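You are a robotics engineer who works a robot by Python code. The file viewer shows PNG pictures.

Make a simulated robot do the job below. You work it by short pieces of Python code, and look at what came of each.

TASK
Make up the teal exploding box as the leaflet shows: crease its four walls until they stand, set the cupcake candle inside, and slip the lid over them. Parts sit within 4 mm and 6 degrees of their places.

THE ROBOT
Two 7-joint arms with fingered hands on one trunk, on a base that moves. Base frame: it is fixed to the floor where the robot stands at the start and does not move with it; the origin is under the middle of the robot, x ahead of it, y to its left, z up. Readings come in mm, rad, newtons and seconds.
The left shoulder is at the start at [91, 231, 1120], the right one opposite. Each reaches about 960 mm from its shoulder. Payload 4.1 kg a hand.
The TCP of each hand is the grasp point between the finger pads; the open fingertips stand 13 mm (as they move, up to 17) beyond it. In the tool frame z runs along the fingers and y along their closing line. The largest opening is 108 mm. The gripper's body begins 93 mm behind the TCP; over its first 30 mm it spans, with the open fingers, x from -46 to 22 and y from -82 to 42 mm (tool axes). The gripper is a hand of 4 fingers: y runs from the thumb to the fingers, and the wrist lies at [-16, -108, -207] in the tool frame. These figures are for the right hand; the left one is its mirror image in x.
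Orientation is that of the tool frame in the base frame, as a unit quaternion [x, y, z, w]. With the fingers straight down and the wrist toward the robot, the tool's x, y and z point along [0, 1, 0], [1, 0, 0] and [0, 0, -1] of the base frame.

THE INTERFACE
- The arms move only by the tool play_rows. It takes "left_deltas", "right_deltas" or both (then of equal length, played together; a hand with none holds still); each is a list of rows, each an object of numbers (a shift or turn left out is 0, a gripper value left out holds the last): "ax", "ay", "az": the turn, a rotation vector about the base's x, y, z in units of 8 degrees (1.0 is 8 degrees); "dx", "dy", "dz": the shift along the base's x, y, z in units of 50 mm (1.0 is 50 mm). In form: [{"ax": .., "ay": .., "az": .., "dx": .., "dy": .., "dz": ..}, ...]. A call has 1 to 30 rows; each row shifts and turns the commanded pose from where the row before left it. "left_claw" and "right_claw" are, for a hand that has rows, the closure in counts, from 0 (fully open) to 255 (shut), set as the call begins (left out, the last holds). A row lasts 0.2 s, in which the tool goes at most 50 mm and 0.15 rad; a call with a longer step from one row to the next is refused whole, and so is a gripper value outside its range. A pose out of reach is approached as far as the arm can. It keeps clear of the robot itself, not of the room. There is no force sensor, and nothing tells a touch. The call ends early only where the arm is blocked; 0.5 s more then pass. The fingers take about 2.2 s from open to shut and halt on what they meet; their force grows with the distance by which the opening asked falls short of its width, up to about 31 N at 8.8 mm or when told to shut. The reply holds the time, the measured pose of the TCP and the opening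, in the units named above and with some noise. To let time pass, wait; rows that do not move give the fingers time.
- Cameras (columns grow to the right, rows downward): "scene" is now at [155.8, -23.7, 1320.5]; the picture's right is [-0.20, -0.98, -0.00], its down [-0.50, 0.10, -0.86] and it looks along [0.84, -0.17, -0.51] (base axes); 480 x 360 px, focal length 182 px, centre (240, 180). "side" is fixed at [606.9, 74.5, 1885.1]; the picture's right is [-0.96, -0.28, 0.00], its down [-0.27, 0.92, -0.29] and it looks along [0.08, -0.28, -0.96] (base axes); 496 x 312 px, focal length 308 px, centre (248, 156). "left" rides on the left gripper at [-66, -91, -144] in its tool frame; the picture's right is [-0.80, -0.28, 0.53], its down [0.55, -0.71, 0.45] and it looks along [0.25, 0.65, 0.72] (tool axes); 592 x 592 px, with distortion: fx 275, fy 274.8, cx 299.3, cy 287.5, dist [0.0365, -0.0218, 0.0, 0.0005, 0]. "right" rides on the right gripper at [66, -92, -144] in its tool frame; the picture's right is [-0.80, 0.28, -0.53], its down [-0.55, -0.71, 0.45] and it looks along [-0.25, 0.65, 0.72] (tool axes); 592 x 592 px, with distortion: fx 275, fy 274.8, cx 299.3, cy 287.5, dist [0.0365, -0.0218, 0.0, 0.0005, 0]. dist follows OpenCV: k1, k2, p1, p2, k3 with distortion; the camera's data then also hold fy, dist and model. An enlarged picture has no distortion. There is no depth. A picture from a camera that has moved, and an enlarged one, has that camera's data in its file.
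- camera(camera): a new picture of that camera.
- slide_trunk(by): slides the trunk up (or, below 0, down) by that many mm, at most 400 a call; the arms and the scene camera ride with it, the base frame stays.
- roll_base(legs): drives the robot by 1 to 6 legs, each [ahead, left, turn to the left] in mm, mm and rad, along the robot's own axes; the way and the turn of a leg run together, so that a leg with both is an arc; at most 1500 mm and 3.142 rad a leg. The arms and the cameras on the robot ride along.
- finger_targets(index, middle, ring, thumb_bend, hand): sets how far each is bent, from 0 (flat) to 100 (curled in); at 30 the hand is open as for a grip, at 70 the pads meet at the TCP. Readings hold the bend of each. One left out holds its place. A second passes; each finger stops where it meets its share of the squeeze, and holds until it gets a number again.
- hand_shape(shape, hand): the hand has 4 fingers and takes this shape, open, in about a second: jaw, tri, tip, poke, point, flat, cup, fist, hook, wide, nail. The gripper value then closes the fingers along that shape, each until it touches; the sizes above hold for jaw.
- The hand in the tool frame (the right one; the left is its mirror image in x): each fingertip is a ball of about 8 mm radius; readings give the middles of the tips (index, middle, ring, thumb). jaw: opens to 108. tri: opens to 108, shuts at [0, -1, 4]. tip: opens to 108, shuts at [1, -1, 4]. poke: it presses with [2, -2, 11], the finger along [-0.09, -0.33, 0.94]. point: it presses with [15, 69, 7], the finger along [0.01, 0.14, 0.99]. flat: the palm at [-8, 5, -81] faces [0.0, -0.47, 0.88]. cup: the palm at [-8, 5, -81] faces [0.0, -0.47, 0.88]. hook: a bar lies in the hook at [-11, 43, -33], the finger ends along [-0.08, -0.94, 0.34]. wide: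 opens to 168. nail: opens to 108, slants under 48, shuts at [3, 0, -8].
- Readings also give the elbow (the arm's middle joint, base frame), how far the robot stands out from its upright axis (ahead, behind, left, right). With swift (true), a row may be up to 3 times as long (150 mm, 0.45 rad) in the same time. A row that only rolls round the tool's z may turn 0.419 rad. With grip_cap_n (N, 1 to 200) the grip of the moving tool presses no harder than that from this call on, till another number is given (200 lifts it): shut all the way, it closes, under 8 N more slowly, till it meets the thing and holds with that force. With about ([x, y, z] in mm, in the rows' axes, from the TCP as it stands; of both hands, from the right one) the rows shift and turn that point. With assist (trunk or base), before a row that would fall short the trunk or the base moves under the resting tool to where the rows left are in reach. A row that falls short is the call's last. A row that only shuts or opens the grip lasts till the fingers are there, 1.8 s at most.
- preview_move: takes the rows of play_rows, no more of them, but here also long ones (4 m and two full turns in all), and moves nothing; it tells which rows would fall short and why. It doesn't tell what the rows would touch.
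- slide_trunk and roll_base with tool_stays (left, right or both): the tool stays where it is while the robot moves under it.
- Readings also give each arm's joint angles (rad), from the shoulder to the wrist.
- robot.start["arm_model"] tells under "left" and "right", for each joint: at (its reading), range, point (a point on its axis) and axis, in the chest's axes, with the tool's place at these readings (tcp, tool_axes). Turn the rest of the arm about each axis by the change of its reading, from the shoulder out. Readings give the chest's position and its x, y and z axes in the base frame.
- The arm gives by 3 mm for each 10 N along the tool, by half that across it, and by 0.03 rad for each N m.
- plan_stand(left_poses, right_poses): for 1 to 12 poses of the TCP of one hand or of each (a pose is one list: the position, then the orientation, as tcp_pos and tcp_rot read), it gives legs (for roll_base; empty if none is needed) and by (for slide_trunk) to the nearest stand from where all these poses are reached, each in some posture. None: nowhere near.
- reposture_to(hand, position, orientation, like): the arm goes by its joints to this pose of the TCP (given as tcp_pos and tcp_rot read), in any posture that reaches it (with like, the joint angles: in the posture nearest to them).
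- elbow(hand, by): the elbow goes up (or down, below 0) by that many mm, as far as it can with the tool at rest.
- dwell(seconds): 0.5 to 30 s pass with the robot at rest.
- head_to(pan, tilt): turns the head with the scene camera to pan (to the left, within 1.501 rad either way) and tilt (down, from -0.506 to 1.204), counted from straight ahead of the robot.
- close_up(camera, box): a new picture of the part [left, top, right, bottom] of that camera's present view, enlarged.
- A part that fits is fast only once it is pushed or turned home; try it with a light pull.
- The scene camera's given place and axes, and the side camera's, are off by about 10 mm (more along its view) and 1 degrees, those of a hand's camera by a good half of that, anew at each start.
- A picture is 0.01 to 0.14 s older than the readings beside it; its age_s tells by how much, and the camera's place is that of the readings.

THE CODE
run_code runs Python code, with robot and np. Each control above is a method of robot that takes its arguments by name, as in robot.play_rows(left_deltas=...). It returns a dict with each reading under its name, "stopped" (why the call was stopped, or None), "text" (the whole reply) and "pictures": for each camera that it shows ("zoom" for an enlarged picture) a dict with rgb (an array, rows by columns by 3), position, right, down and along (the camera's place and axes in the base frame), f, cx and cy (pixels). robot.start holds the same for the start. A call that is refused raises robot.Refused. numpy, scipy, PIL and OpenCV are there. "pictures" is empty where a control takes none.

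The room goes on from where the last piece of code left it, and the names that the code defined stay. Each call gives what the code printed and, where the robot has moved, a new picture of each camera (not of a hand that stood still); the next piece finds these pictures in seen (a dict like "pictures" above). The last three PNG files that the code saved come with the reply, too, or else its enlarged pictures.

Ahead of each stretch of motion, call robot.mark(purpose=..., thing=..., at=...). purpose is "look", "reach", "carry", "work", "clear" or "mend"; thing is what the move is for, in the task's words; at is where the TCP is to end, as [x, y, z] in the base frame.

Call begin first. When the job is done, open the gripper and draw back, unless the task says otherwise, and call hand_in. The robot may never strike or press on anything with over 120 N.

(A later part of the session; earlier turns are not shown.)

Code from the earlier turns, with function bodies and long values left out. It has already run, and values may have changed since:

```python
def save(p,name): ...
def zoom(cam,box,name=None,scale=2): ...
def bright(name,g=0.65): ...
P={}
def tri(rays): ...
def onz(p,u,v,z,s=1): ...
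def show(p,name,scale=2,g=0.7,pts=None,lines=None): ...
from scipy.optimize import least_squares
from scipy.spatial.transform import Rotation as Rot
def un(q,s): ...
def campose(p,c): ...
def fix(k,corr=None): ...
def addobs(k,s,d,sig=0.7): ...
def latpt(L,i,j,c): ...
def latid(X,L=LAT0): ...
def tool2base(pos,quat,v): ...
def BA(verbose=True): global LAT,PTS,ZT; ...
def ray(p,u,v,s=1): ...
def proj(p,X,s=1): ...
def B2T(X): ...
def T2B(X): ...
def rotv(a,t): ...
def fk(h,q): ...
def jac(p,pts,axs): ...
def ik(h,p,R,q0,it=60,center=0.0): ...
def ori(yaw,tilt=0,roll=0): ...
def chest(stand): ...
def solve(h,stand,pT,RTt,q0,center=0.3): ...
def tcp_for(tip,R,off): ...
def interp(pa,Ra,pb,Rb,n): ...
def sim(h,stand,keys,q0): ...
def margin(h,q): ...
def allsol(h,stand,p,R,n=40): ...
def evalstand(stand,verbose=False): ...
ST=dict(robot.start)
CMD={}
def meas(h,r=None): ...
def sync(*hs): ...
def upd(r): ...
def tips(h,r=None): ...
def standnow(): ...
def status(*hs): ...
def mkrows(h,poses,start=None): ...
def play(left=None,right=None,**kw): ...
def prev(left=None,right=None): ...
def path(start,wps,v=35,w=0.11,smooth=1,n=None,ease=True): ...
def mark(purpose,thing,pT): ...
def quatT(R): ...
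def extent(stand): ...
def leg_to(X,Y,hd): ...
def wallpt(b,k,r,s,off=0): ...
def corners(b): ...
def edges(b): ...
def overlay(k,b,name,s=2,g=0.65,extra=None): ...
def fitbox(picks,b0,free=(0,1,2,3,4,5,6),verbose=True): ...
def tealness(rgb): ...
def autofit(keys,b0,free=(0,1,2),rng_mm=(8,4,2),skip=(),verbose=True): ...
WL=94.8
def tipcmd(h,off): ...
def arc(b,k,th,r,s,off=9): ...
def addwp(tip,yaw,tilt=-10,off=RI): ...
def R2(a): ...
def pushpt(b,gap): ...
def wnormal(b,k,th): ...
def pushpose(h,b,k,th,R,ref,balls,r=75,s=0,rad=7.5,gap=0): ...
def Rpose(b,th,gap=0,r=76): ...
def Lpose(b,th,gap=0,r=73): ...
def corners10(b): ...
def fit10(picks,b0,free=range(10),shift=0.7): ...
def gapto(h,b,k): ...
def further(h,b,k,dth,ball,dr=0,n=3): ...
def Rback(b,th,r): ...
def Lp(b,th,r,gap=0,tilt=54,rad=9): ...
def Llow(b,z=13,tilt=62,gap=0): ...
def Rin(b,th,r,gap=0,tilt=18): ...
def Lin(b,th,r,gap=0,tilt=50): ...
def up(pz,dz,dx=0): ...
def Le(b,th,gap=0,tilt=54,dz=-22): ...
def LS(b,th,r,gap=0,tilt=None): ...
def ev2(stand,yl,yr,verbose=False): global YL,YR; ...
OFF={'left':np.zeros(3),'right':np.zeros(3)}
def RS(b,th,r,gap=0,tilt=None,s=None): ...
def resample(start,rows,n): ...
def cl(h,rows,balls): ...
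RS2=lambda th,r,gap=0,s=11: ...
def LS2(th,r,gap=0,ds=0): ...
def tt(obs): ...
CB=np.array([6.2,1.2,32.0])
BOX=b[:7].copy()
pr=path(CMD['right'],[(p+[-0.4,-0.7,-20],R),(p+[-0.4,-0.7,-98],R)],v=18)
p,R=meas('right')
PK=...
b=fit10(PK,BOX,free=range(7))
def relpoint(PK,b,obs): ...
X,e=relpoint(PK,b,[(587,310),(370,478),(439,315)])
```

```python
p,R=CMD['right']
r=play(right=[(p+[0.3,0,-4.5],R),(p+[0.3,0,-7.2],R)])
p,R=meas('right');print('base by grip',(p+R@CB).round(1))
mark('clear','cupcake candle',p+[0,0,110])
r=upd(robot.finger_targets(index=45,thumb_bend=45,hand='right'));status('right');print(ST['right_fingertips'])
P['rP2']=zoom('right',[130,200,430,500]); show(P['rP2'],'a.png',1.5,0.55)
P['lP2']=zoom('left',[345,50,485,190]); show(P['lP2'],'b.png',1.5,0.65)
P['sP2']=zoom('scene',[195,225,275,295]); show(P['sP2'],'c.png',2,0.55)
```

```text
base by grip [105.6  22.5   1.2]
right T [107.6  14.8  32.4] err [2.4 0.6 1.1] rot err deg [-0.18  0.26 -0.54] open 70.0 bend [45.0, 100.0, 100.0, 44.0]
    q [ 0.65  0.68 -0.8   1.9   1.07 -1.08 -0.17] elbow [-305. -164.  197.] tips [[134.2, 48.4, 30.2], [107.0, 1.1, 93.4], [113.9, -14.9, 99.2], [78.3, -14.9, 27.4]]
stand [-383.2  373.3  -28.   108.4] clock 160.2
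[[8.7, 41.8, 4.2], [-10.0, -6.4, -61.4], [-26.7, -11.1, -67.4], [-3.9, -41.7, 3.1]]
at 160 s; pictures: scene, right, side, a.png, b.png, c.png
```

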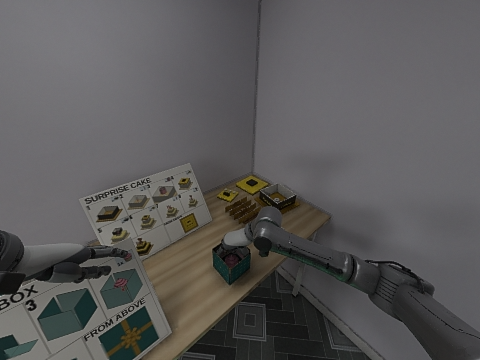

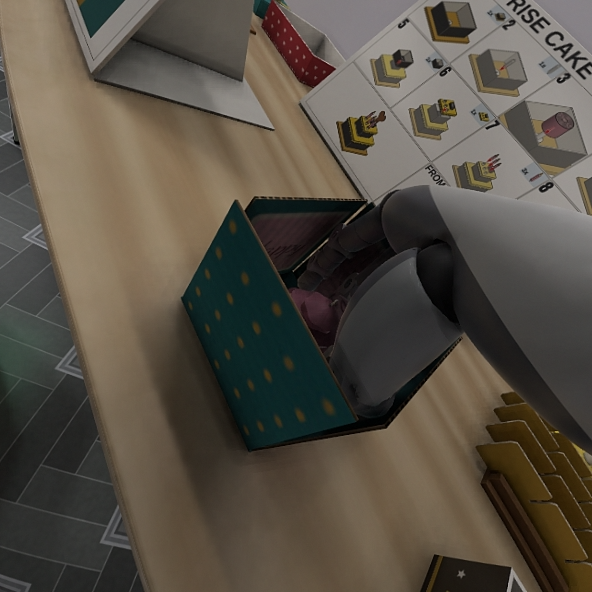

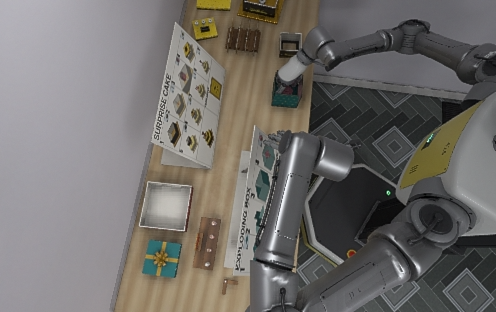

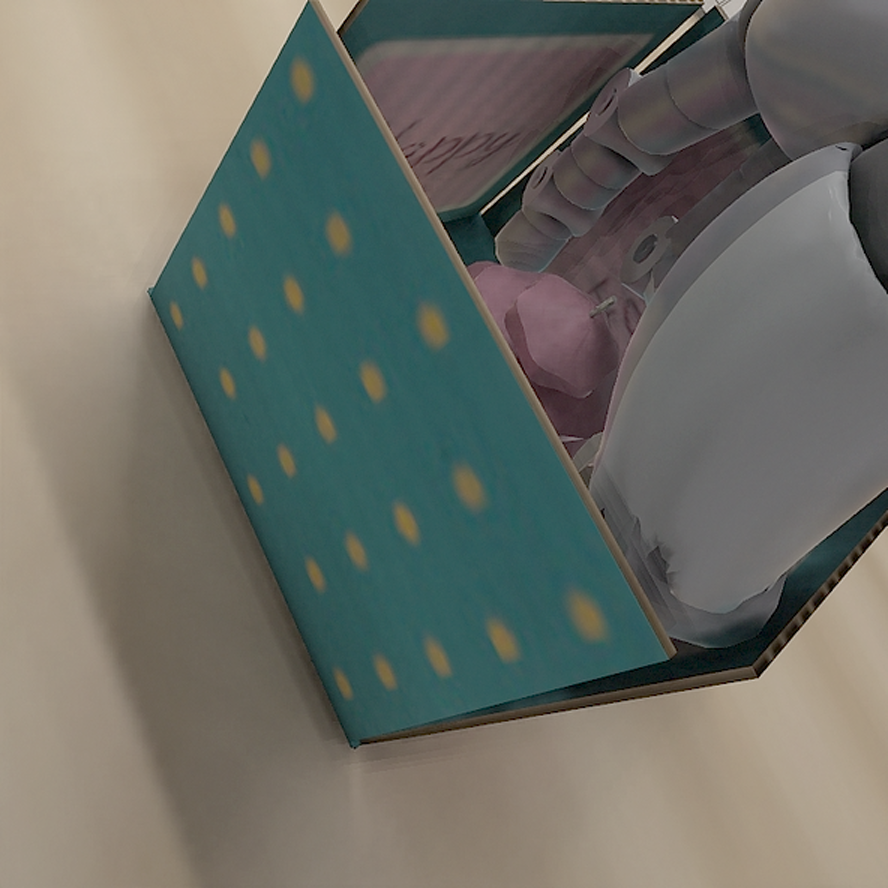

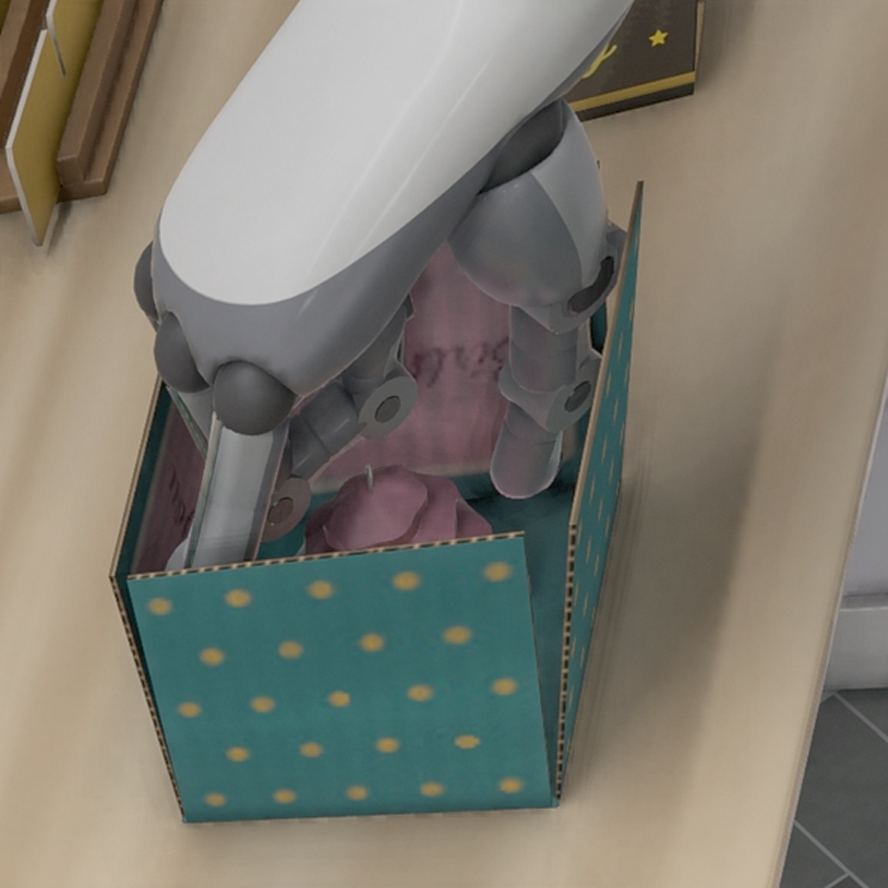

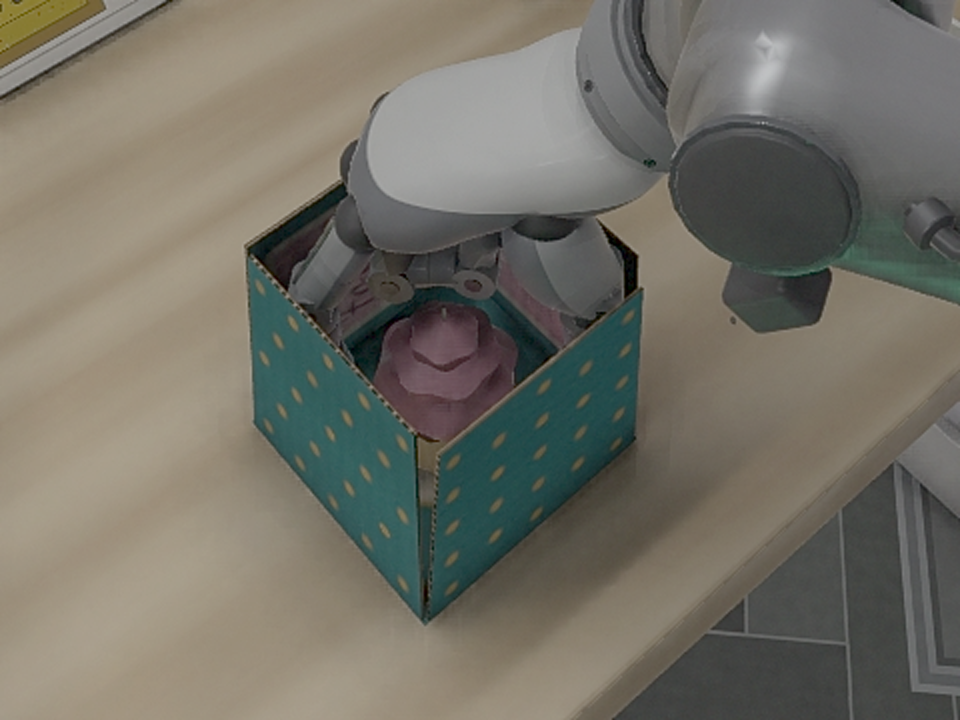

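```python
PK=[('rP2',1.5,{'HM':(149,292),'MB':(354,747),'M+':(674,656),'B-':(757,676),'H-':(704,5),'FH':(480,213)}),
 ('lP2',1.5,{'HM':(558,807),'FH':(184,823),'H+':(523,534),'H-':(129,577),'F+':(113,577),'M-':(572,526),'M+':(641,182)}),
 ('sP2',2,{'HM':(426,624),'MB':(636,439),'FH':(253,422),'H+':(415,433),'M-':(439,454),'M+':(641,288),'B-':(636,257),'F+':(246,246),'H-':(251,252)})]
b=fit10(PK,BOX,free=range(7))
X,e=relpoint(PK,b,[(611,300),(368,467),(444,309)]);print('wick',X.round(1),e,'rel',(X[:2]-b[:2]).round(1))
X,e=relpoint(PK,b,[(593,313),(371,487),(444,322)]);print('wick base',X.round(1),e,'rel',(X[:2]-b[:2]).round(1))
BOX=b[:7].copy()
```

```text
box [105.   22.   92.1  92.5  86.9  88.2  90.1   0.    0.    0. ] sd [0.5 0.7 0.2 0.3 0.2 0.3 0.3] 
   res [ 0.9  0.2 -0.1 -0.9 -0.3  0.4 -0.2  0.1  0.3 -0.4 -0.5  0.8 -1.3 -0.5  0.6 -0.8  0.4 -0.   0.   0.2 -0.2  0.3  0.2  0.4 -0.4  0.6 -0.4 -1.4 -1.6 -0.4  1.4
 -0.4  0.7  0.3 -0.4  0.3 -0.1 -0.   0.1  0.   0.   0.4  0.5  1.2]
wick [104.6  19.8  68.4] [0.4, 0.5, 0.2] rel [-0.3 -2.2]
wick base [104.6  20.1  62.3] [0.3, 0.3, 0.6] rel [-0.4 -1.9]
at 160 s; pictures: none, as the robot has not moved
```

```python
p,R=CMD['right']
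pr=path(CMD['right'],[(p+[0,0,90],R)],v=22)
mark('clear','cupcake candle',pr[-1][0])
r=play(right=pr);status('right')
P['rP3']=zoom('right',[130,230,400,500]); show(P['rP3'],'a.png',1.5,0.5)
P['lP3']=zoom('left',[345,50,485,190]); show(P['lP3'],'b.png',1.5,0.65)
P['sP3']=zoom('scene',[195,225,275,295]); show(P['sP3'],'c.png',2,0.55)
```

```text
right T [107.7  15.6 123.7] err [2.5 1.4 2.4] rot err deg [-0.3   0.05  0.03] open 69.7 bend [45.0, 100.0, 100.0, 44.0]
    q [ 0.75  0.74 -0.72  2.01  1.17 -1.2  -0.07] elbow [-285. -185.  240.] tips [[134.0, 49.4, 121.5], [107.0, 2.0, 184.8], [114.0, -13.9, 190.6], [78.7, -14.4, 118.6]]
stand [-383.3  373.2  -28.   108.4] clock 162.0
at 162 s; pictures: scene, right, side, a.png, b.png, c.png
```

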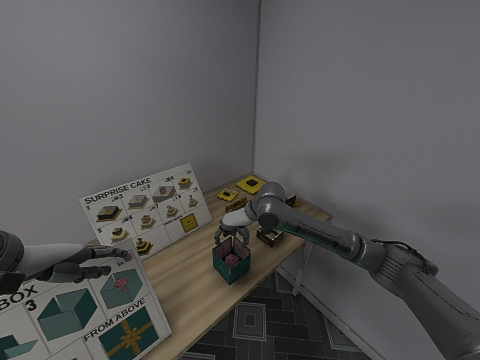

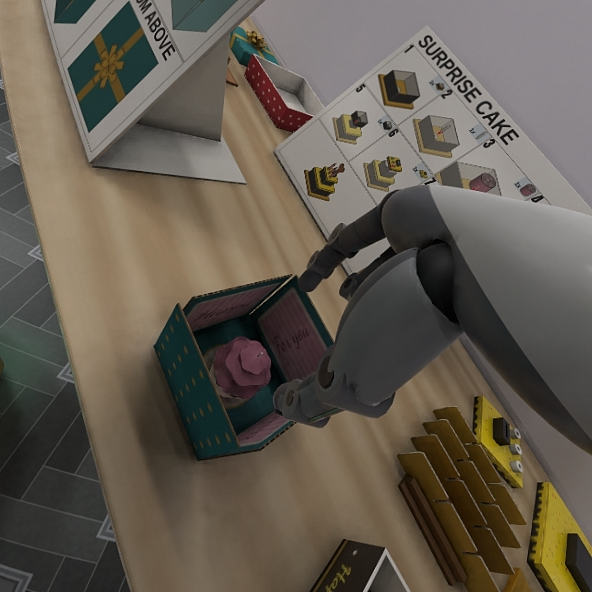

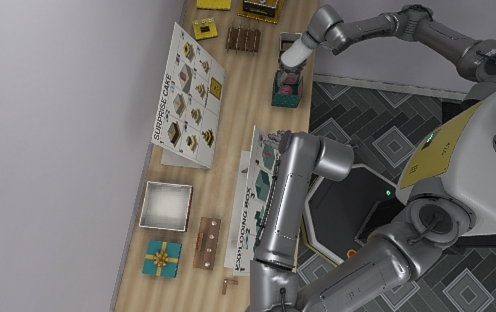

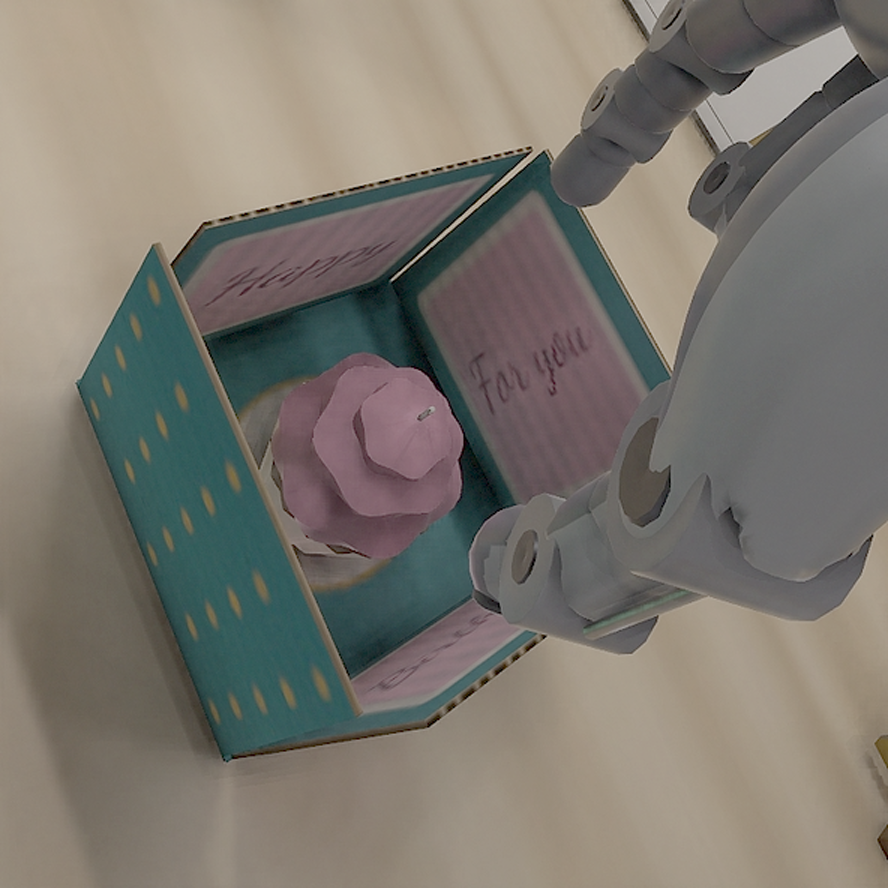

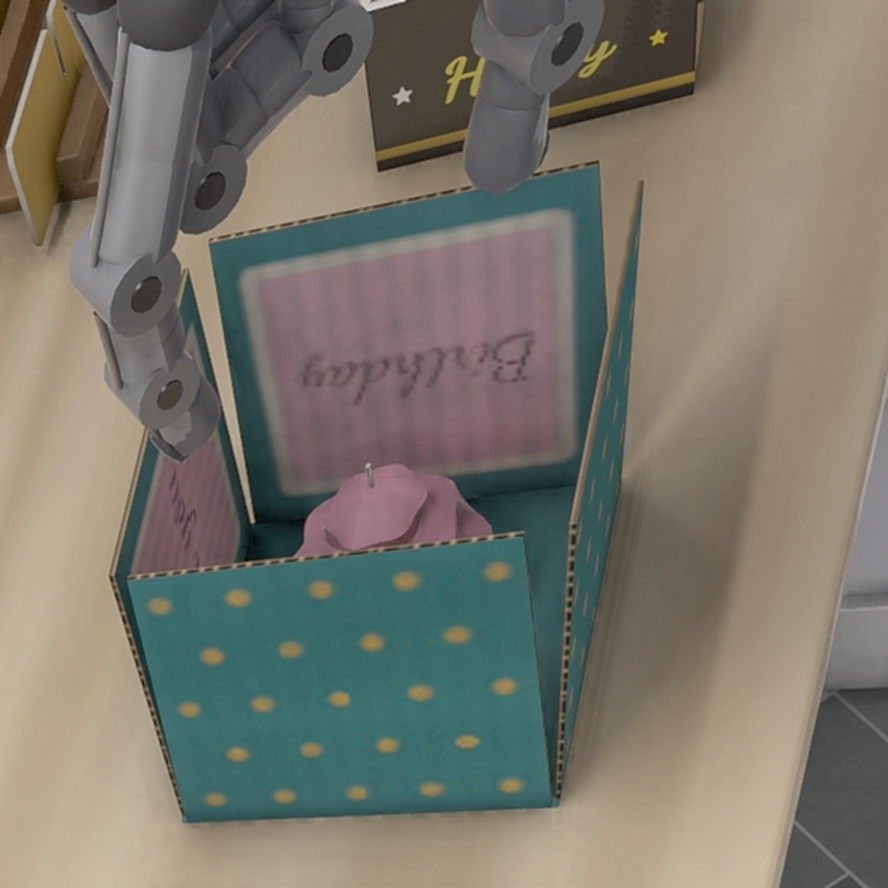

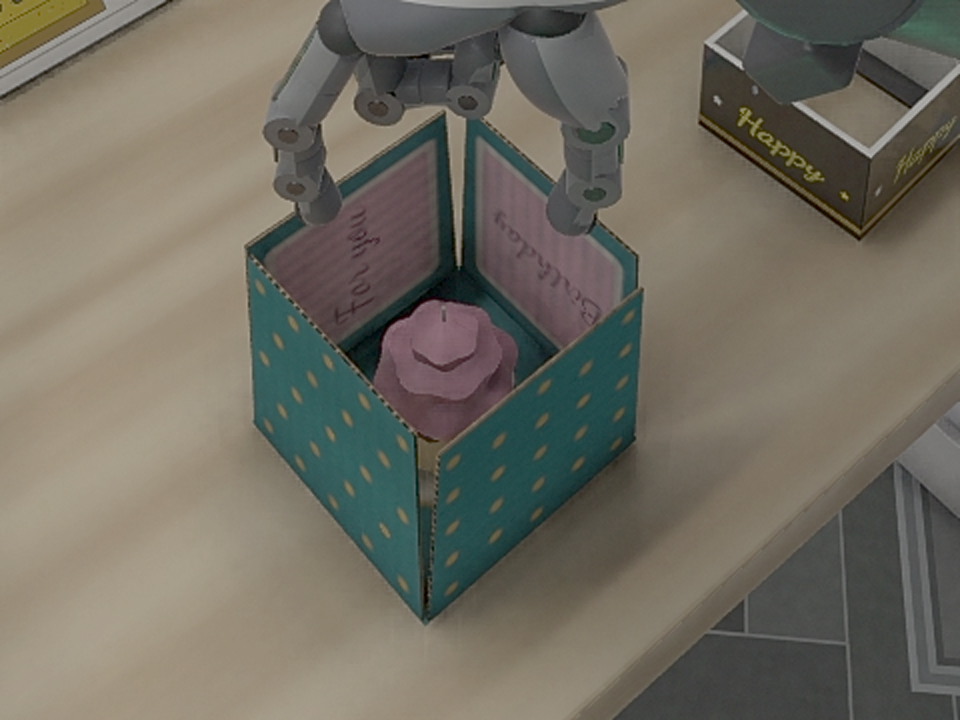

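```python
PK=[('rP3',1.5,{'M-':(157,243),'HM':(77,383),'MB':(226,760),'M+':(361,714),'B-':(428,726),'H+':(204,224),'H-':(531,149),'F+':(547,150),'FH':(390,281)}),
 ('lP3',1.5,{'HM':(558,807),'FH':(184,823),'H+':(523,534),'H-':(129,577),'F+':(113,577),'M-':(572,526),'M+':(641,182),'B-':(598,163),'B+':(210,241),'F-':(186,270),'BF':(252,523)}),
 ('sP3',2,{'HM':(426,624),'MB':(636,439),'FH':(253,422),'H+':(415,433),'M-':(439,454),'M+':(641,288),'B-':(636,257),'F+':(246,246),'H-':(251,252),'F-':(444,111),'B+':(467,108),'BF':(459,267)})]
b=fit10(PK,BOX,free=range(7))
X,e=relpoint(PK,b,[(432,409),(368,466),(444,308)]);print('wick',X.round(1),e,'rel',(X[:2]-b[:2]).round(1))
X,e=relpoint(PK,b,[(420,417),(371,486),(444,322)]);print('wick base',X.round(1),e,'rel',(X[:2]-b[:2]).round(1))
BOX=b[:7].copy()
Mi=-np.array([0,0,0.])
IX=np.array(ST['right_fingertips'][0]);OFF['right']=meas('right')[0]-CMD['right'][0];Rr=CMD['right'][1]
def ix(t): return (tcp_for(t,Rr,IX)-OFF['right'],Rr)
def poke(k,th,s,extra=0,z=87.5):
    q=arc(BOX,k,th,WL,s,0.6+9.3+extra);q[2]=z;return q
for k,th,s in((1,87,20),(1,92.6,20),(2,88.3,-20),(2,92.3,-20)): print(k,th,poke(k,th,s).round(1))
```

```text
box [105.7  22.4  92.1  92.3  86.9  88.2  90.1   0.    0.    0. ] sd [0.6 0.7 0.1 0.2 0.2 0.2 0.2] 
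   res [-0.6 -0.3  0.7  0.2  0.1 -0.3 -0.2  0.9 -0.2  0.5 -0.4  0.4  0.8 -0.4  0.1 -0.9 -0.2  0.4 -1.4 -0.9  0.6 -1.3  0.2 -0.  -0.   0.1 -0.2 -0.1  0.   0.  -0.5
  0.3 -0.   0.4 -0.2  0.2  0.  -0.   0.4  1.2 -0.4 -1.5 -1.7 -0.3  1.4 -0.5  0.3  0.5 -0.5  0.1 -0.2 -0.1  0.1  0.1  0.1  0.3  0.2  1.4  0.1 -0.1  0.1 -0.4
  0.   0.8]
wick [105.4  20.2  68.6] [0.3, 0.3, 0.1] rel [-0.2 -2.2]
wick base [105.4  20.4  61.9] [0.0, 0.4, 0.4] rel [-0.3 -1.9]
1 87 [42.4  0.1 87.5]
1 92.6 [51.6  0.4 87.5]
2 88.3 [ 87.9 -40.2  87.5]
2 92.3 [ 87.7 -33.6  87.5]
at 162 s; pictures: none, as the robot has not moved
```

```python
q0=np.array(ST['left_joint angles'])
keys=[('over',[190,520,350],ori(-22,6)),('beyond',[390,665,300],ori(-3,0)),('hover',[450,690,130],ori(0)),('pick',[453,692,18],ori(0)),('lift',[450,690,150],ori(0)),('back1',[400,620,330],ori(0)),('back2',[250,400,350],ori(0)),('back3',[130,150,260],ori(2)),('place',[105,22,90],ori(2))]
keys=[(n,np.array(p,float),R) for n,p,R in keys]
sim('left',standnow(),keys,q0)
print(robot.start['arm_model']['left'] if False else [j['range'] for j in robot.start['arm_model']['left']['joints']] if 'joints' in robot.start['arm_model']['left'] else robot.start['arm_model']['left'].keys())
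P['dP4']=zoom('side',[130,170,250,290]);show(P['dP4'],'a.png',2.5,0.7)
P['sP4']=zoom('scene',[0,225,110,320]);show(P['sP4'],'b.png',2,0.65)
```

```text
   left over err 0.0 [ 1.12  2.01 -0.91  2.15 -1.47  1.14 -2.47] elbow [-38. 861. 573.] wrist [116. 567. 567.]
   left beyond err 0.0 [ 0.57  1.89 -0.66  1.55 -1.54  0.91 -2.65] elbow [ -2. 854. 540.] wrist [283. 687. 507.]
   left hover err 0.0 [ 0.7   1.63 -1.05  1.29 -1.66  0.64 -2.64] elbow [ 58. 830. 456.] wrist [342. 706. 337.]
   left pick err 0.0 [ 0.7   1.47 -1.25  1.14 -1.67  0.44 -2.62] elbow [ 83. 806. 404.] wrist [345. 708. 225.]
   left lift err 0.0 [ 0.74  1.65 -1.07  1.31 -1.64  0.67 -2.65] elbow [ 55. 831. 467.] wrist [342. 706. 357.]
   left back1 err 0.0 [ 0.97  1.8  -0.88  1.56 -1.68  1.1  -2.5 ] elbow [ 28. 838. 528.] wrist [292. 636. 537.]
   left back2 err 0.0 [ 1.51  1.49 -1.13  2.05 -1.85  1.57 -1.77] elbow [112. 747. 545.] wrist [142. 416. 557.]
   left back3 err 0.0 [ 1.94  0.69 -1.69  1.85 -1.79  1.5  -1.07] elbow [144. 438. 606.] wrist [ 21. 162. 467.]
   left place err 0.0 [ 1.78  0.2  -1.86  1.37 -1.86  1.32 -0.99] elbow [ 96. 284. 493.] wrist [ -4.  34. 297.]
dict_keys(['at', 'range', 'point', 'axis', 'slides', 'tcp', 'tool_axes'])
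at 162 s; pictures: a.png, b.png
```

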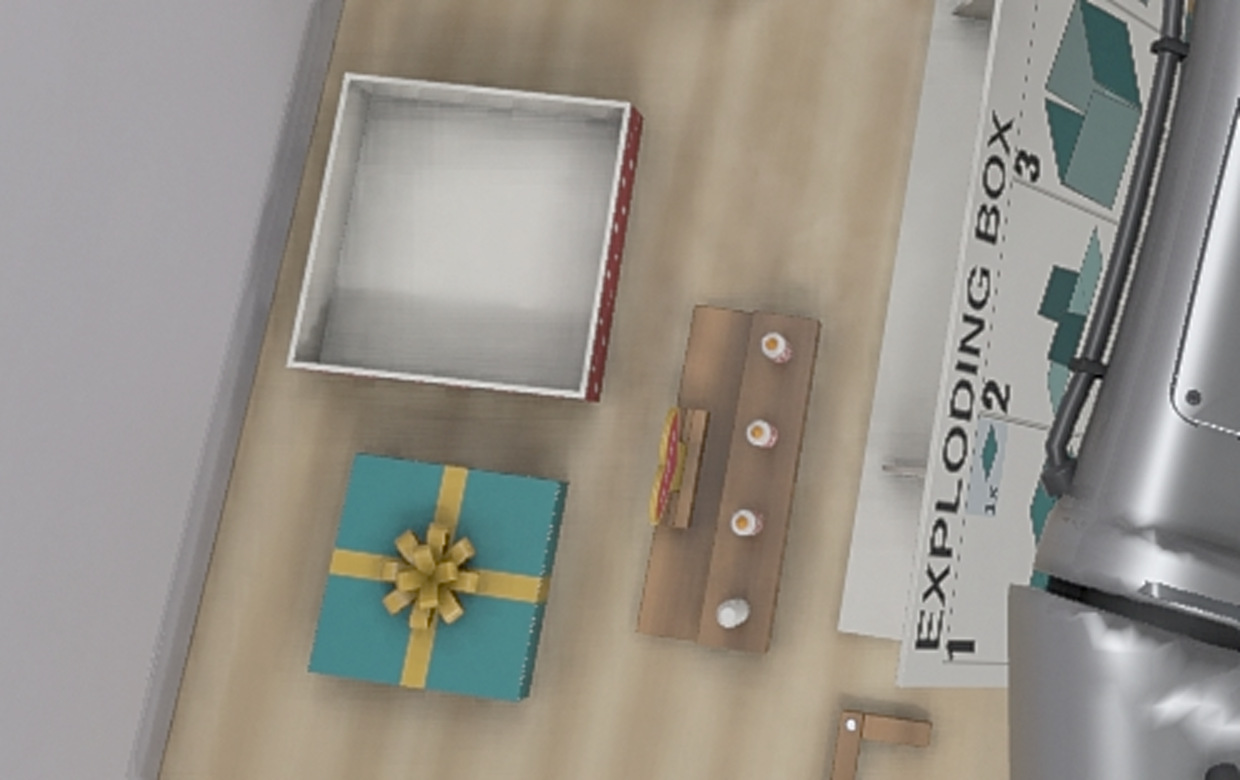

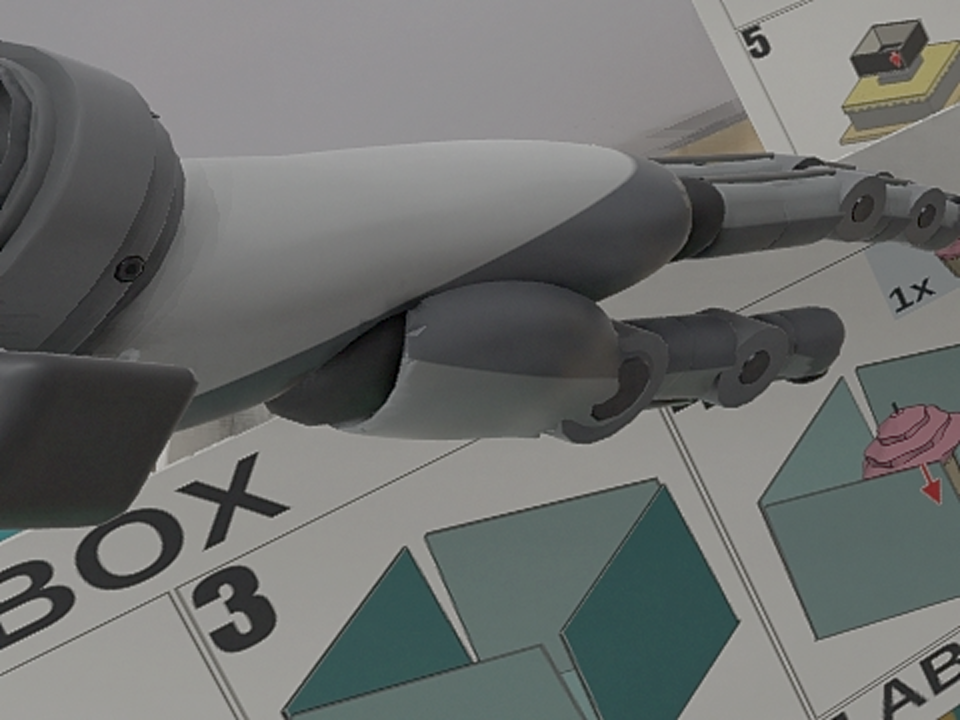

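```python
m1=poke(1,92.7,17);b1=poke(2,92.4,-17)
seq=[[(80,22,119),(36,5,114),(33,3,90)],[(m1[0]-9,m1[1]-0.3,87.5),m1],[(38,-4,88),(38,-46,88),(62,-52,88),(b1[0],-49,87.5)],[(b1[0]+0.2,b1[1]-7,87.5),b1],[(b1[0],-50,90),(70,-75,130),(45,-110,190)]]
pr=[];cur=CMD['right']
for i,sg in enumerate(seq):
    if i in (1,3):
        a,c=[np.array(x,float) for x in sg];rows=[ix(a),ix(a+(c-a)*0.6),ix(c),ix(c)]
    else: rows=path(cur,[ix(np.array(x,float)) for x in sg],v=30,smooth=0.5,ease=(i==4))
    pr+=rows;cur=rows[-1]
OFF['left']=meas('left')[0]-CMD['left'][0]
pl=path(CMD['left'],[(np.array([185,515,350.]),ori(-22,6)),(np.array([385,660,305.]),ori(-3,0)),(np.array([445,686,200.]),ori(0)),(np.array([449,689,125.]),ori(0))],v=36,w=0.1,n=len(pr))
print(len(pr),len(pl));print([(p+OFF['right']+R@IX).round().tolist() for p,R in pr])
r=prev(pl,pr)
print(robot.start['arm_model']['left']['range'])
```

```text
24 24
[[110.0, 37.0, 121.0], [87.0, 26.0, 119.0], [63.0, 15.0, 117.0], [41.0, 7.0, 111.0], [33.0, 3.0, 90.0], [43.0, 3.0, 88.0], [48.0, 3.0, 88.0], [52.0, 3.0, 88.0], [52.0, 3.0, 88.0], [39.0, -17.0, 88.0], [41.0, -42.0, 88.0], [63.0, -51.0, 88.0], [91.0, -49.0, 88.0], [91.0, -40.0, 88.0], [91.0, -36.0, 88.0], [91.0, -33.0, 88.0], [91.0, -33.0, 88.0], [90.0, -45.0, 91.0], [82.0, -61.0, 107.0], [72.0, -73.0, 127.0], [63.0, -85.0, 148.0], [54.0, -98.0, 169.0], [48.0, -106.0, 184.0], [45.0, -110.0, 190.0]]
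every row is in reach
[[-1.15192, 2.96706], [-0.40143, 2.56563], [-2.56563, 2.56563], [0.03491, 2.51327], [-2.86234, 2.86234], [-2.00713, 2.00713], [-3.00197, 3.00197]]
at 162 s; pictures: scene, side
```

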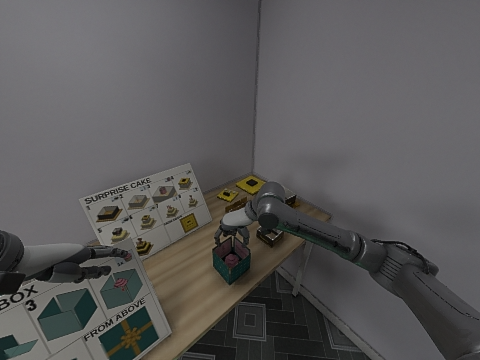

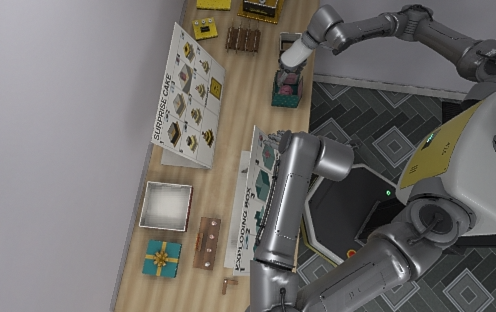

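```python
idx=[(112,38,121),(87,26,120),(60,14,119),(37,6,114),(30,3,100),(33,3,88),(43,3,87.5),(48,m1[1],87.5),tuple(m1),tuple(m1),(41,0,88),(36,-22,88),(41,-45,88),(63,-52,88),(87,-50,87.5),(b1[0],-41,87.5),(b1[0],-36,87.5),tuple(b1),tuple(b1),(90,-46,89),(82,-70,100),(70,-98,116),(58,-126,132),(48,-152,144),(42,-166,149),(40,-170,150)]
pr=[ix(np.array(x,float)) for x in idx]
pl=path(CMD['left'],[(np.array([185,515,350.]),ori(-22,6)),(np.array([385,660,305.]),ori(-3,0)),(np.array([445,686,200.]),ori(0)),(np.array([449,689,125.]),ori(0))],v=36,w=0.1,n=len(pr))
r=prev(pl,pr)
if 'every row' in r['text']:
    mark('reach','lid',[453,692,18])
    r=upd(robot.hand_shape(shape='wide',hand='left'));print(ST['left_fingertips'],ST['left_opening'],ST['left_bend'])
    mark('work','walls squared up for the lid',pr[17][0])
    r=play(left=pl,right=pr,left_claw=50);status();print(ST['left_fingertips'])
    P['sQ1']=zoom('scene',[195,225,275,295]); show(P['sQ1'],'c.png',2,0.55)
```

```text
every row is in reach
[[-8.3, 92.0, -19.5], [10.3, 93.2, -18.9], [27.8, 94.7, -23.1], [9.9, -80.5, -7.7]] 155.0 [11.0, 13.0, 8.0, 0.0]
left T [450.9 689.4 124.8] err [ 1.9  0.4 -0.2] rot err deg [-0.06  0.25  0.04] open 134.5 bend [23.0, 23.0, 22.0, 0.0]
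    q [ 0.95  1.66 -1.42  1.3  -1.56  0.54 -2.64] elbow [ 64. 822. 481.] tips [[526.9, 681.4, 129.7], [525.9, 700.3, 128.2], [526.9, 716.7, 132.0], [375.3, 698.6, 130.2]]
right T [  12.8 -203.8  151.3] err [1.6 1.5 1.7] rot err deg [-0.3   0.05  0.03] open 69.6 bend [45.0, 100.0, 100.0, 44.0]
    q [ 0.62  1.1  -0.45  1.81  1.66 -1.23 -0.6 ] elbow [-409. -243.  306.] tips [[39.0, -169.9, 149.1], [12.1, -217.3, 212.4], [19.1, -233.2, 218.2], [-16.2, -233.7, 146.2]]
stand [-383.3  373.3  -28.   108.8] clock 168.9
[[-8.1, 76.0, -5.2], [10.8, 75.0, -3.7], [27.2, 76.0, -7.6], [9.2, -75.6, -5.1]]
at 169 s; pictures: scene, right, left, side, c.png
```

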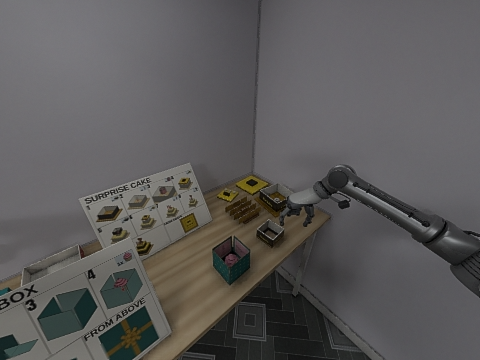

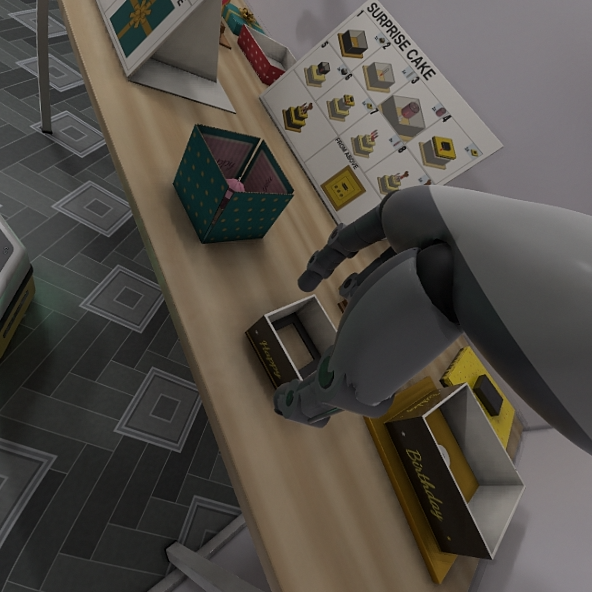

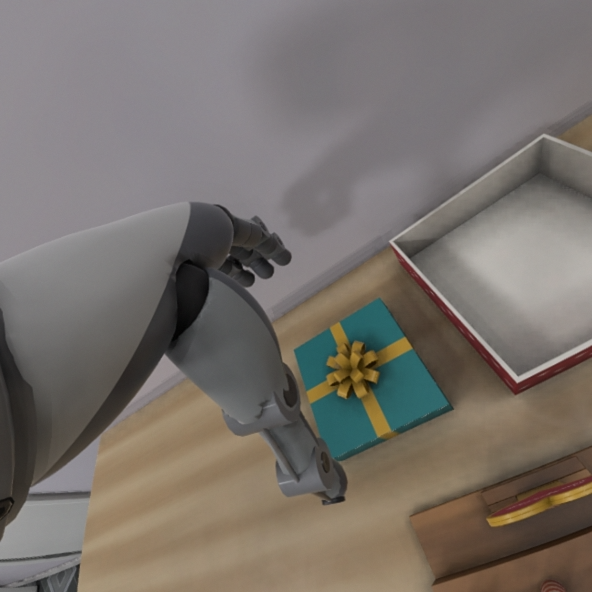

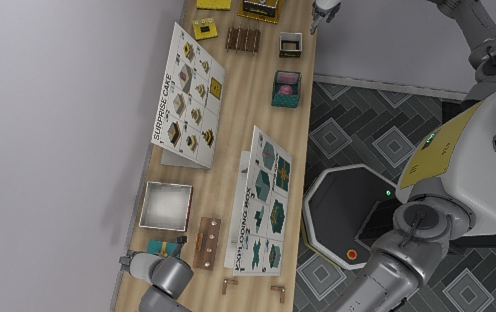

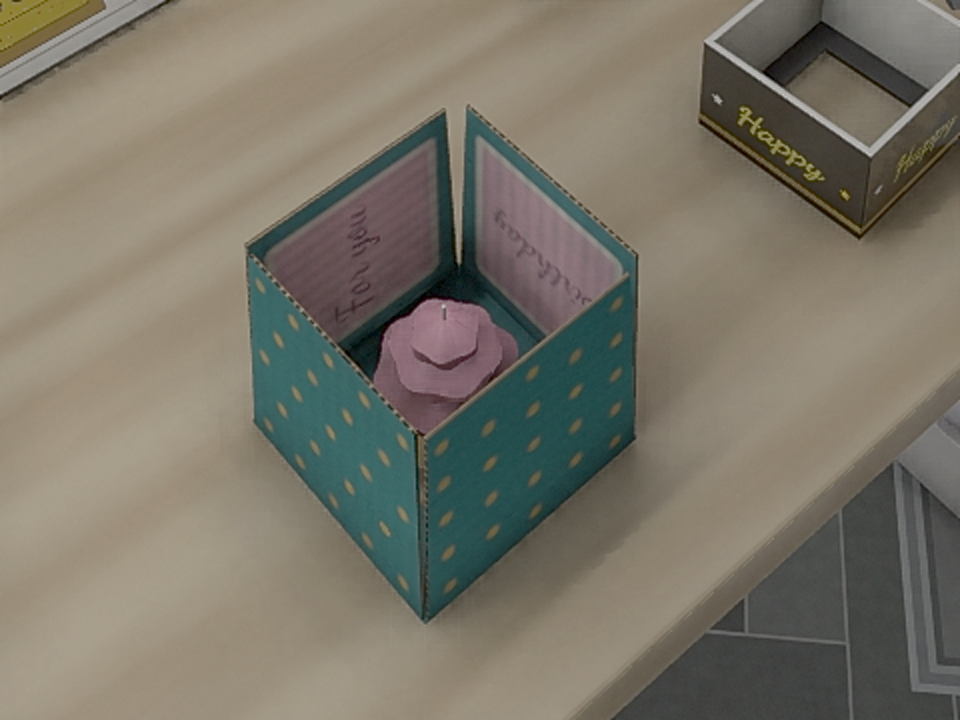

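```python
P['rQ1']=zoom('right',[160,110,305,255]); show(P['rQ1'],'a.png',1.5,0.55)
P['lQ1']=zoom('left',[280,290,465,475]); show(P['lQ1'],'b.png',1.5,0.6)
P['dQ1']=zoom('side',[255,62,318,114]); show(P['dQ1'],'c.png',2,0.65)
```

```text
at 169 s; pictures: a.png, b.png, c.png
```

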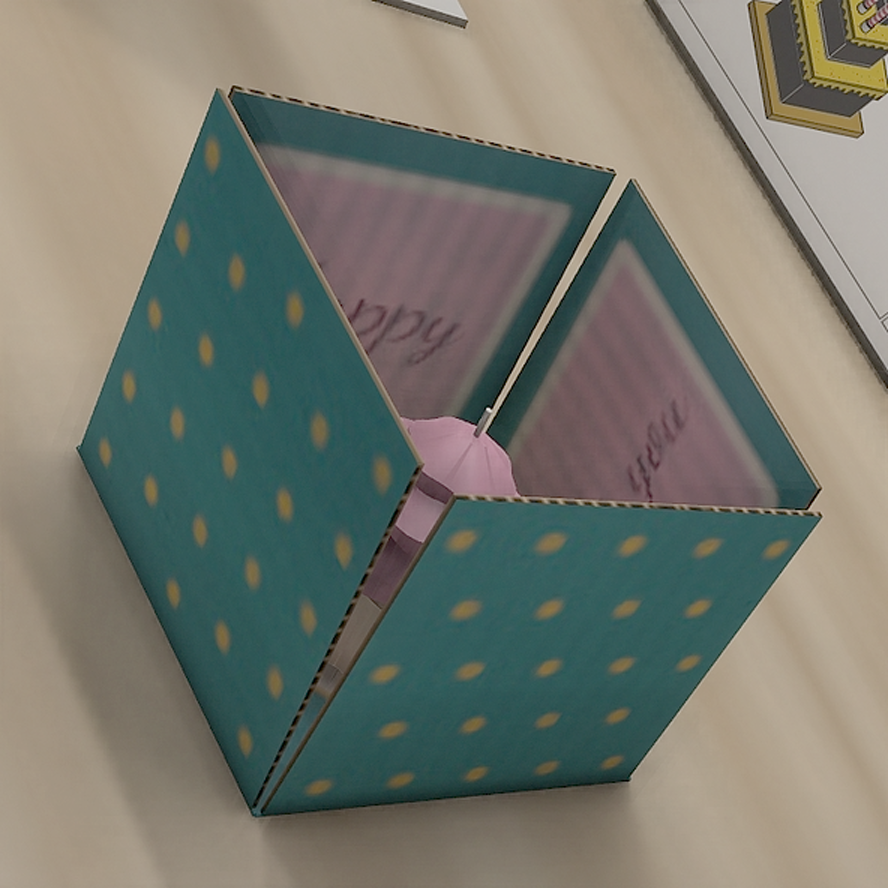

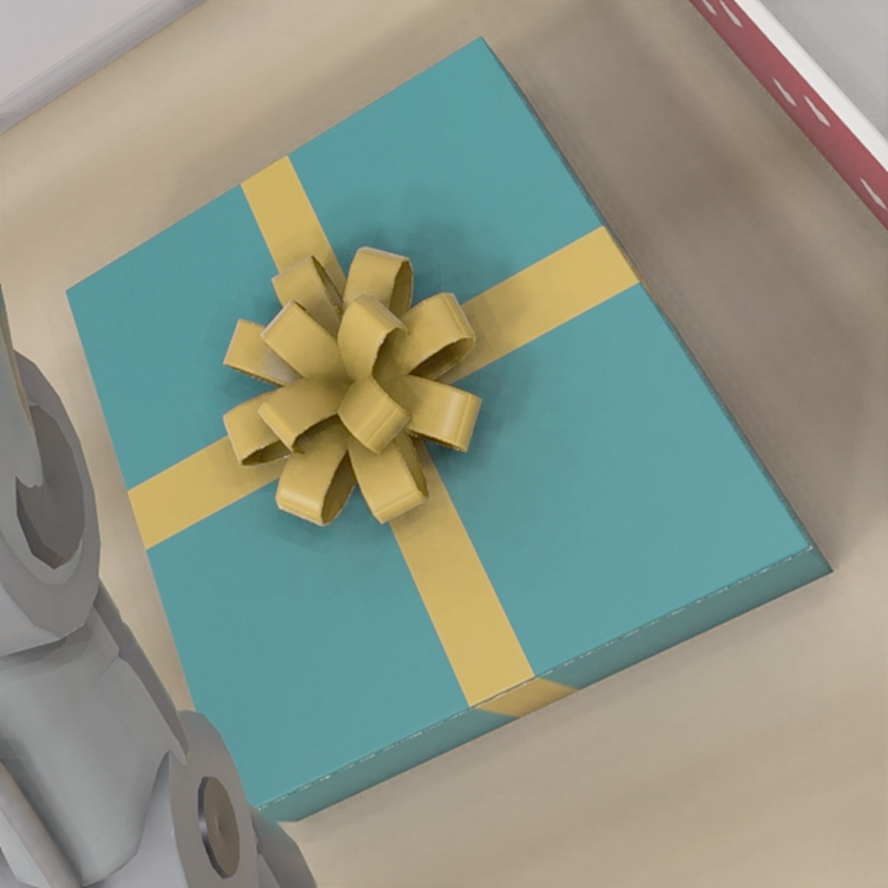

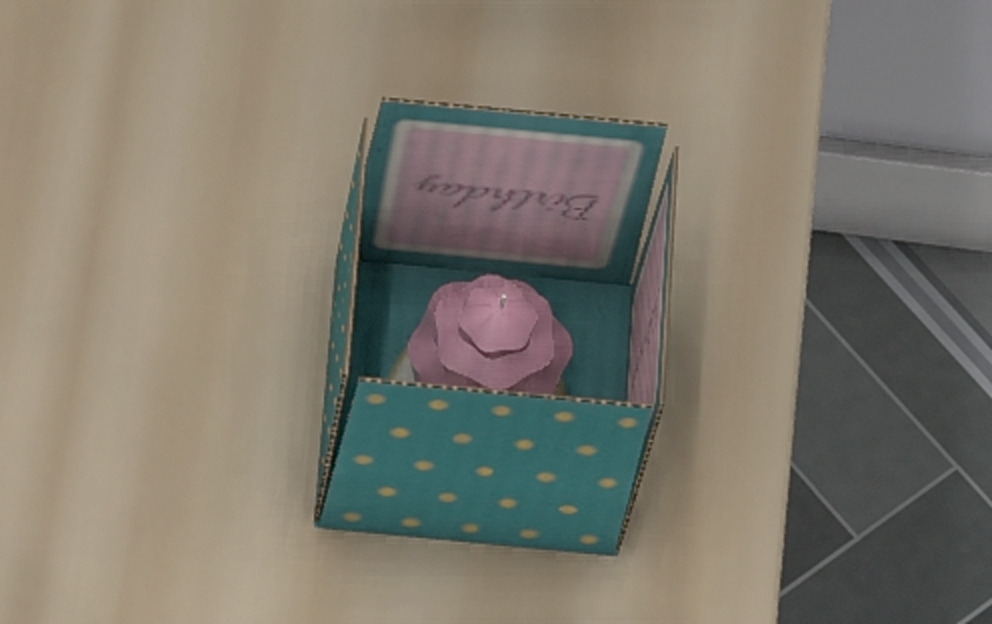

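```python
PK=[('rQ1',1.5,{'M-':(220,90),'H+':(232,88),'H-':(614,171),'F+':(633,180),'F-':(819,489),'B+':(820,514),'B-':(453,496),'M+':(420,466),'HM':(78,449),'MB':(256,816),'BF':(630,780)}),
('sQ1',2,{'HM':(426,623),'MB':(635,438),'FH':(253,422),'H+':(416,433),'M-':(425,436),'M+':(627,272),'B-':(636,255),'F+':(246,245),'H-':(251,251),'F-':(444,109),'B+':(467,105),'BF':(459,266)}),
('dQ1',2,{'B+':(383,99),'B-':(667,125),'M+':(677,147),'M-':(662,404),'H+':(654,405),'H-':(359,379),'F+':(346,375),'F-':(365,118),'FH':(315,526),'HM':(617,555),'MB':(630,285)})]
b=fit10(PK,BOX,free=range(7));BOX=b[:7].copy()
X,e=relpoint(PK,b,[(489,409),(444,306),(504,297)]);print('wick',X.round(1),e,'rel',(X[:2]-b[:2]).round(1))
def lidpts(l):
    cx,cy,yaw,a,h=l[:5];Rz=Rot.from_euler('z',yaw,degrees=True).as_matrix();f=lambda x,y,z:np.array([cx,cy,0])+Rz@np.array([x*a,y*a,0])+[0,0,z]
    return {'++':f(1,1,h),'+-':f(1,-1,h),'-+':f(-1,1,h),'--':f(-1,-1,h),'b--':f(-1,-1,0),'b-+':f(-1,1,0),'+0':f(1,0,h),'-0':f(-1,0,h),'0+':f(0,1,h),'0-':f(0,-1,h),'b-0':f(-1,0,0)}
LP=[('lQ1',1.5,{'+-':(482,37),'++':(66,291),'--':(812,545),'b--':(832,571),'+0':(264.5,169.5),'0-':(622,254),'0+':(137.5,519),'-0':(503,691.5),'b-0':(549,703)}),
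    ('dP4',2.5,{'+-':(357,452),'--':(561,481),'-+':(521,700),'++':(308,670)})]
def lres(x):
    c=lidpts(x);r=[]
    for i,(k,s,d) in enumerate(LP):
        p=fix(k)
        for n,q in d.items():
            X=T2B(c[n]);r+=list(((proj(p,X)-un(q,s))*((X-p['position'])@p['along'])/p['f']-x[5+2*i:7+2*i])/0.5)
    return np.concatenate([r,x[5:7]/0.7,x[7:9]/1.5])
sol=least_squares(lres,[453,692.5,0,53.7,26,0,0,0,0]);print(sol.x.round(1),(lres(sol.x)*.5).round(1))
LID=sol.x[:5]
for q in [(490,523),(592,482)]: print('heart?',[B2T(onz(P_,q[0],q[1],780+z)).round() for P_ in [seen['left']] for z in (40,60,80)])
```

```text
box [105.3  22.1  92.2  92.1  91.   88.3  89.9   0.    0.    0. ] sd [0.5 0.5 0.1 0.2 0.2 0.2 0.2] 
   res [-0.2  0.2 -0.1  0.5 -0.1  0.2 -0.2 -0.4  0.2 -0.3  0.  -0.   0.1  0.5  0.2 -0.1  1.1  0.8  0.1 -0.6 -1.1 -0.7 -0.1 -1.7 -1.1 -0.7  1.5 -1.   0.1  0.1 -0.1
  0.5  0.1  0.3  0.1  0.1 -0.1 -0.1  0.1  1.3 -0.1 -0.2 -0.   0.2  0.1  0.6 -0.1  0.1  0.1  0.2 -0.4 -0.   0.  -0.  -0.5  0.3  0.5 -0.  -0.1 -0.2  0.4  0.1
  1.1 -0.6 -0.6 -0.8  0.2  0.9]
wick [105.3  20.1  69. ] [0.2, 0.3, 0.2] rel [-0.  -1.9]
[455.1 692.3  -0.   53.9  27.5   0.3   0.2  -1.1   0.2] [-0.1 -0.2  0.1  0.  -0.4  0.1  0.1 -0.1 -0.   0.  -0.1 -0.   0.1  0.3  0.  -0.1  0.3 -0.1  0.1 -0.3  0.1 -0.4 -0.9  0.5  0.5  0.3  0.2  0.2 -0.4  0.1]
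heart? [array([335., 652.,  40.]), array([337., 650.,  60.]), array([339., 648.,  80.])]
heart? [array([337., 596.,  40.]), array([339., 598.,  60.]), array([340., 601.,  80.])]
at 169 s; pictures: none, as the robot has not moved
```

```python
OFF['left']=np.array([1.3,0.6,0.0])
pg=np.array([LID[0],LID[1]-8,19.0])-OFF['left']
pl=path(CMD['left'],[(pg+[0,0,55],ori(0)),(pg,ori(0))],v=26)
r=prev(pl,None)
if 'every row' in r['text']:
    mark('reach','lid',pg)
    r=play(left=pl);status('left')
    p,R=meas('left')
    if not r.get('stopped') and np.linalg.norm(p-pg-OFF['left'])<3.5:
        r=play(left=[CMD['left']],left_claw=140,grip_cap_n=6);status('left');print(ST['left_fingertips'])
    P['lQ2']=zoom('left',[200,190,440,430]); show(P['lQ2'],'b.png',1.5,0.6)
    P['dQ2']=zoom('side',[120,215,220,300]); show(P['dQ2'],'c.png',2,0.65)
```

```text
every row is in reach
left T [454.7 684.6  19.6] err [0.9 0.9 0.6] rot err deg [-0.15  0.17  0.04] open 134.5 bend [23.0, 23.0, 22.0, 0.0]
    q [ 0.85  1.49 -1.48  1.16 -1.61  0.37 -2.58] elbow [ 99. 796. 425.] tips [[530.7, 676.6, 24.6], [529.7, 695.5, 23.0], [530.7, 711.9, 26.9], [379.1, 693.8, 24.9]]
stand [-383.2  373.3  -28.   110.5] clock 170.6
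left T [455.8 684.2  20.8] err [2.  0.6 1.8] rot err deg [-0.25 -0.06  0.04] open 105.7 bend [32.0, 33.0, 34.0, 34.0]
    q [ 0.85  1.49 -1.48  1.16 -1.62  0.37 -2.57] elbow [ 93. 793. 424.] tips [[514.6, 675.1, 16.4], [512.1, 694.6, 16.9], [512.9, 712.6, 21.2], [390.8, 691.6, 19.6]]
stand [-383.2  373.2  -28.   110.5] clock 171.9
[[-9.2, 58.8, 4.5], [10.3, 56.3, 3.9], [28.3, 57.1, -0.5], [7.4, -65.0, 1.1]]
at 172 s; pictures: scene, left, side, b.png, c.png
```

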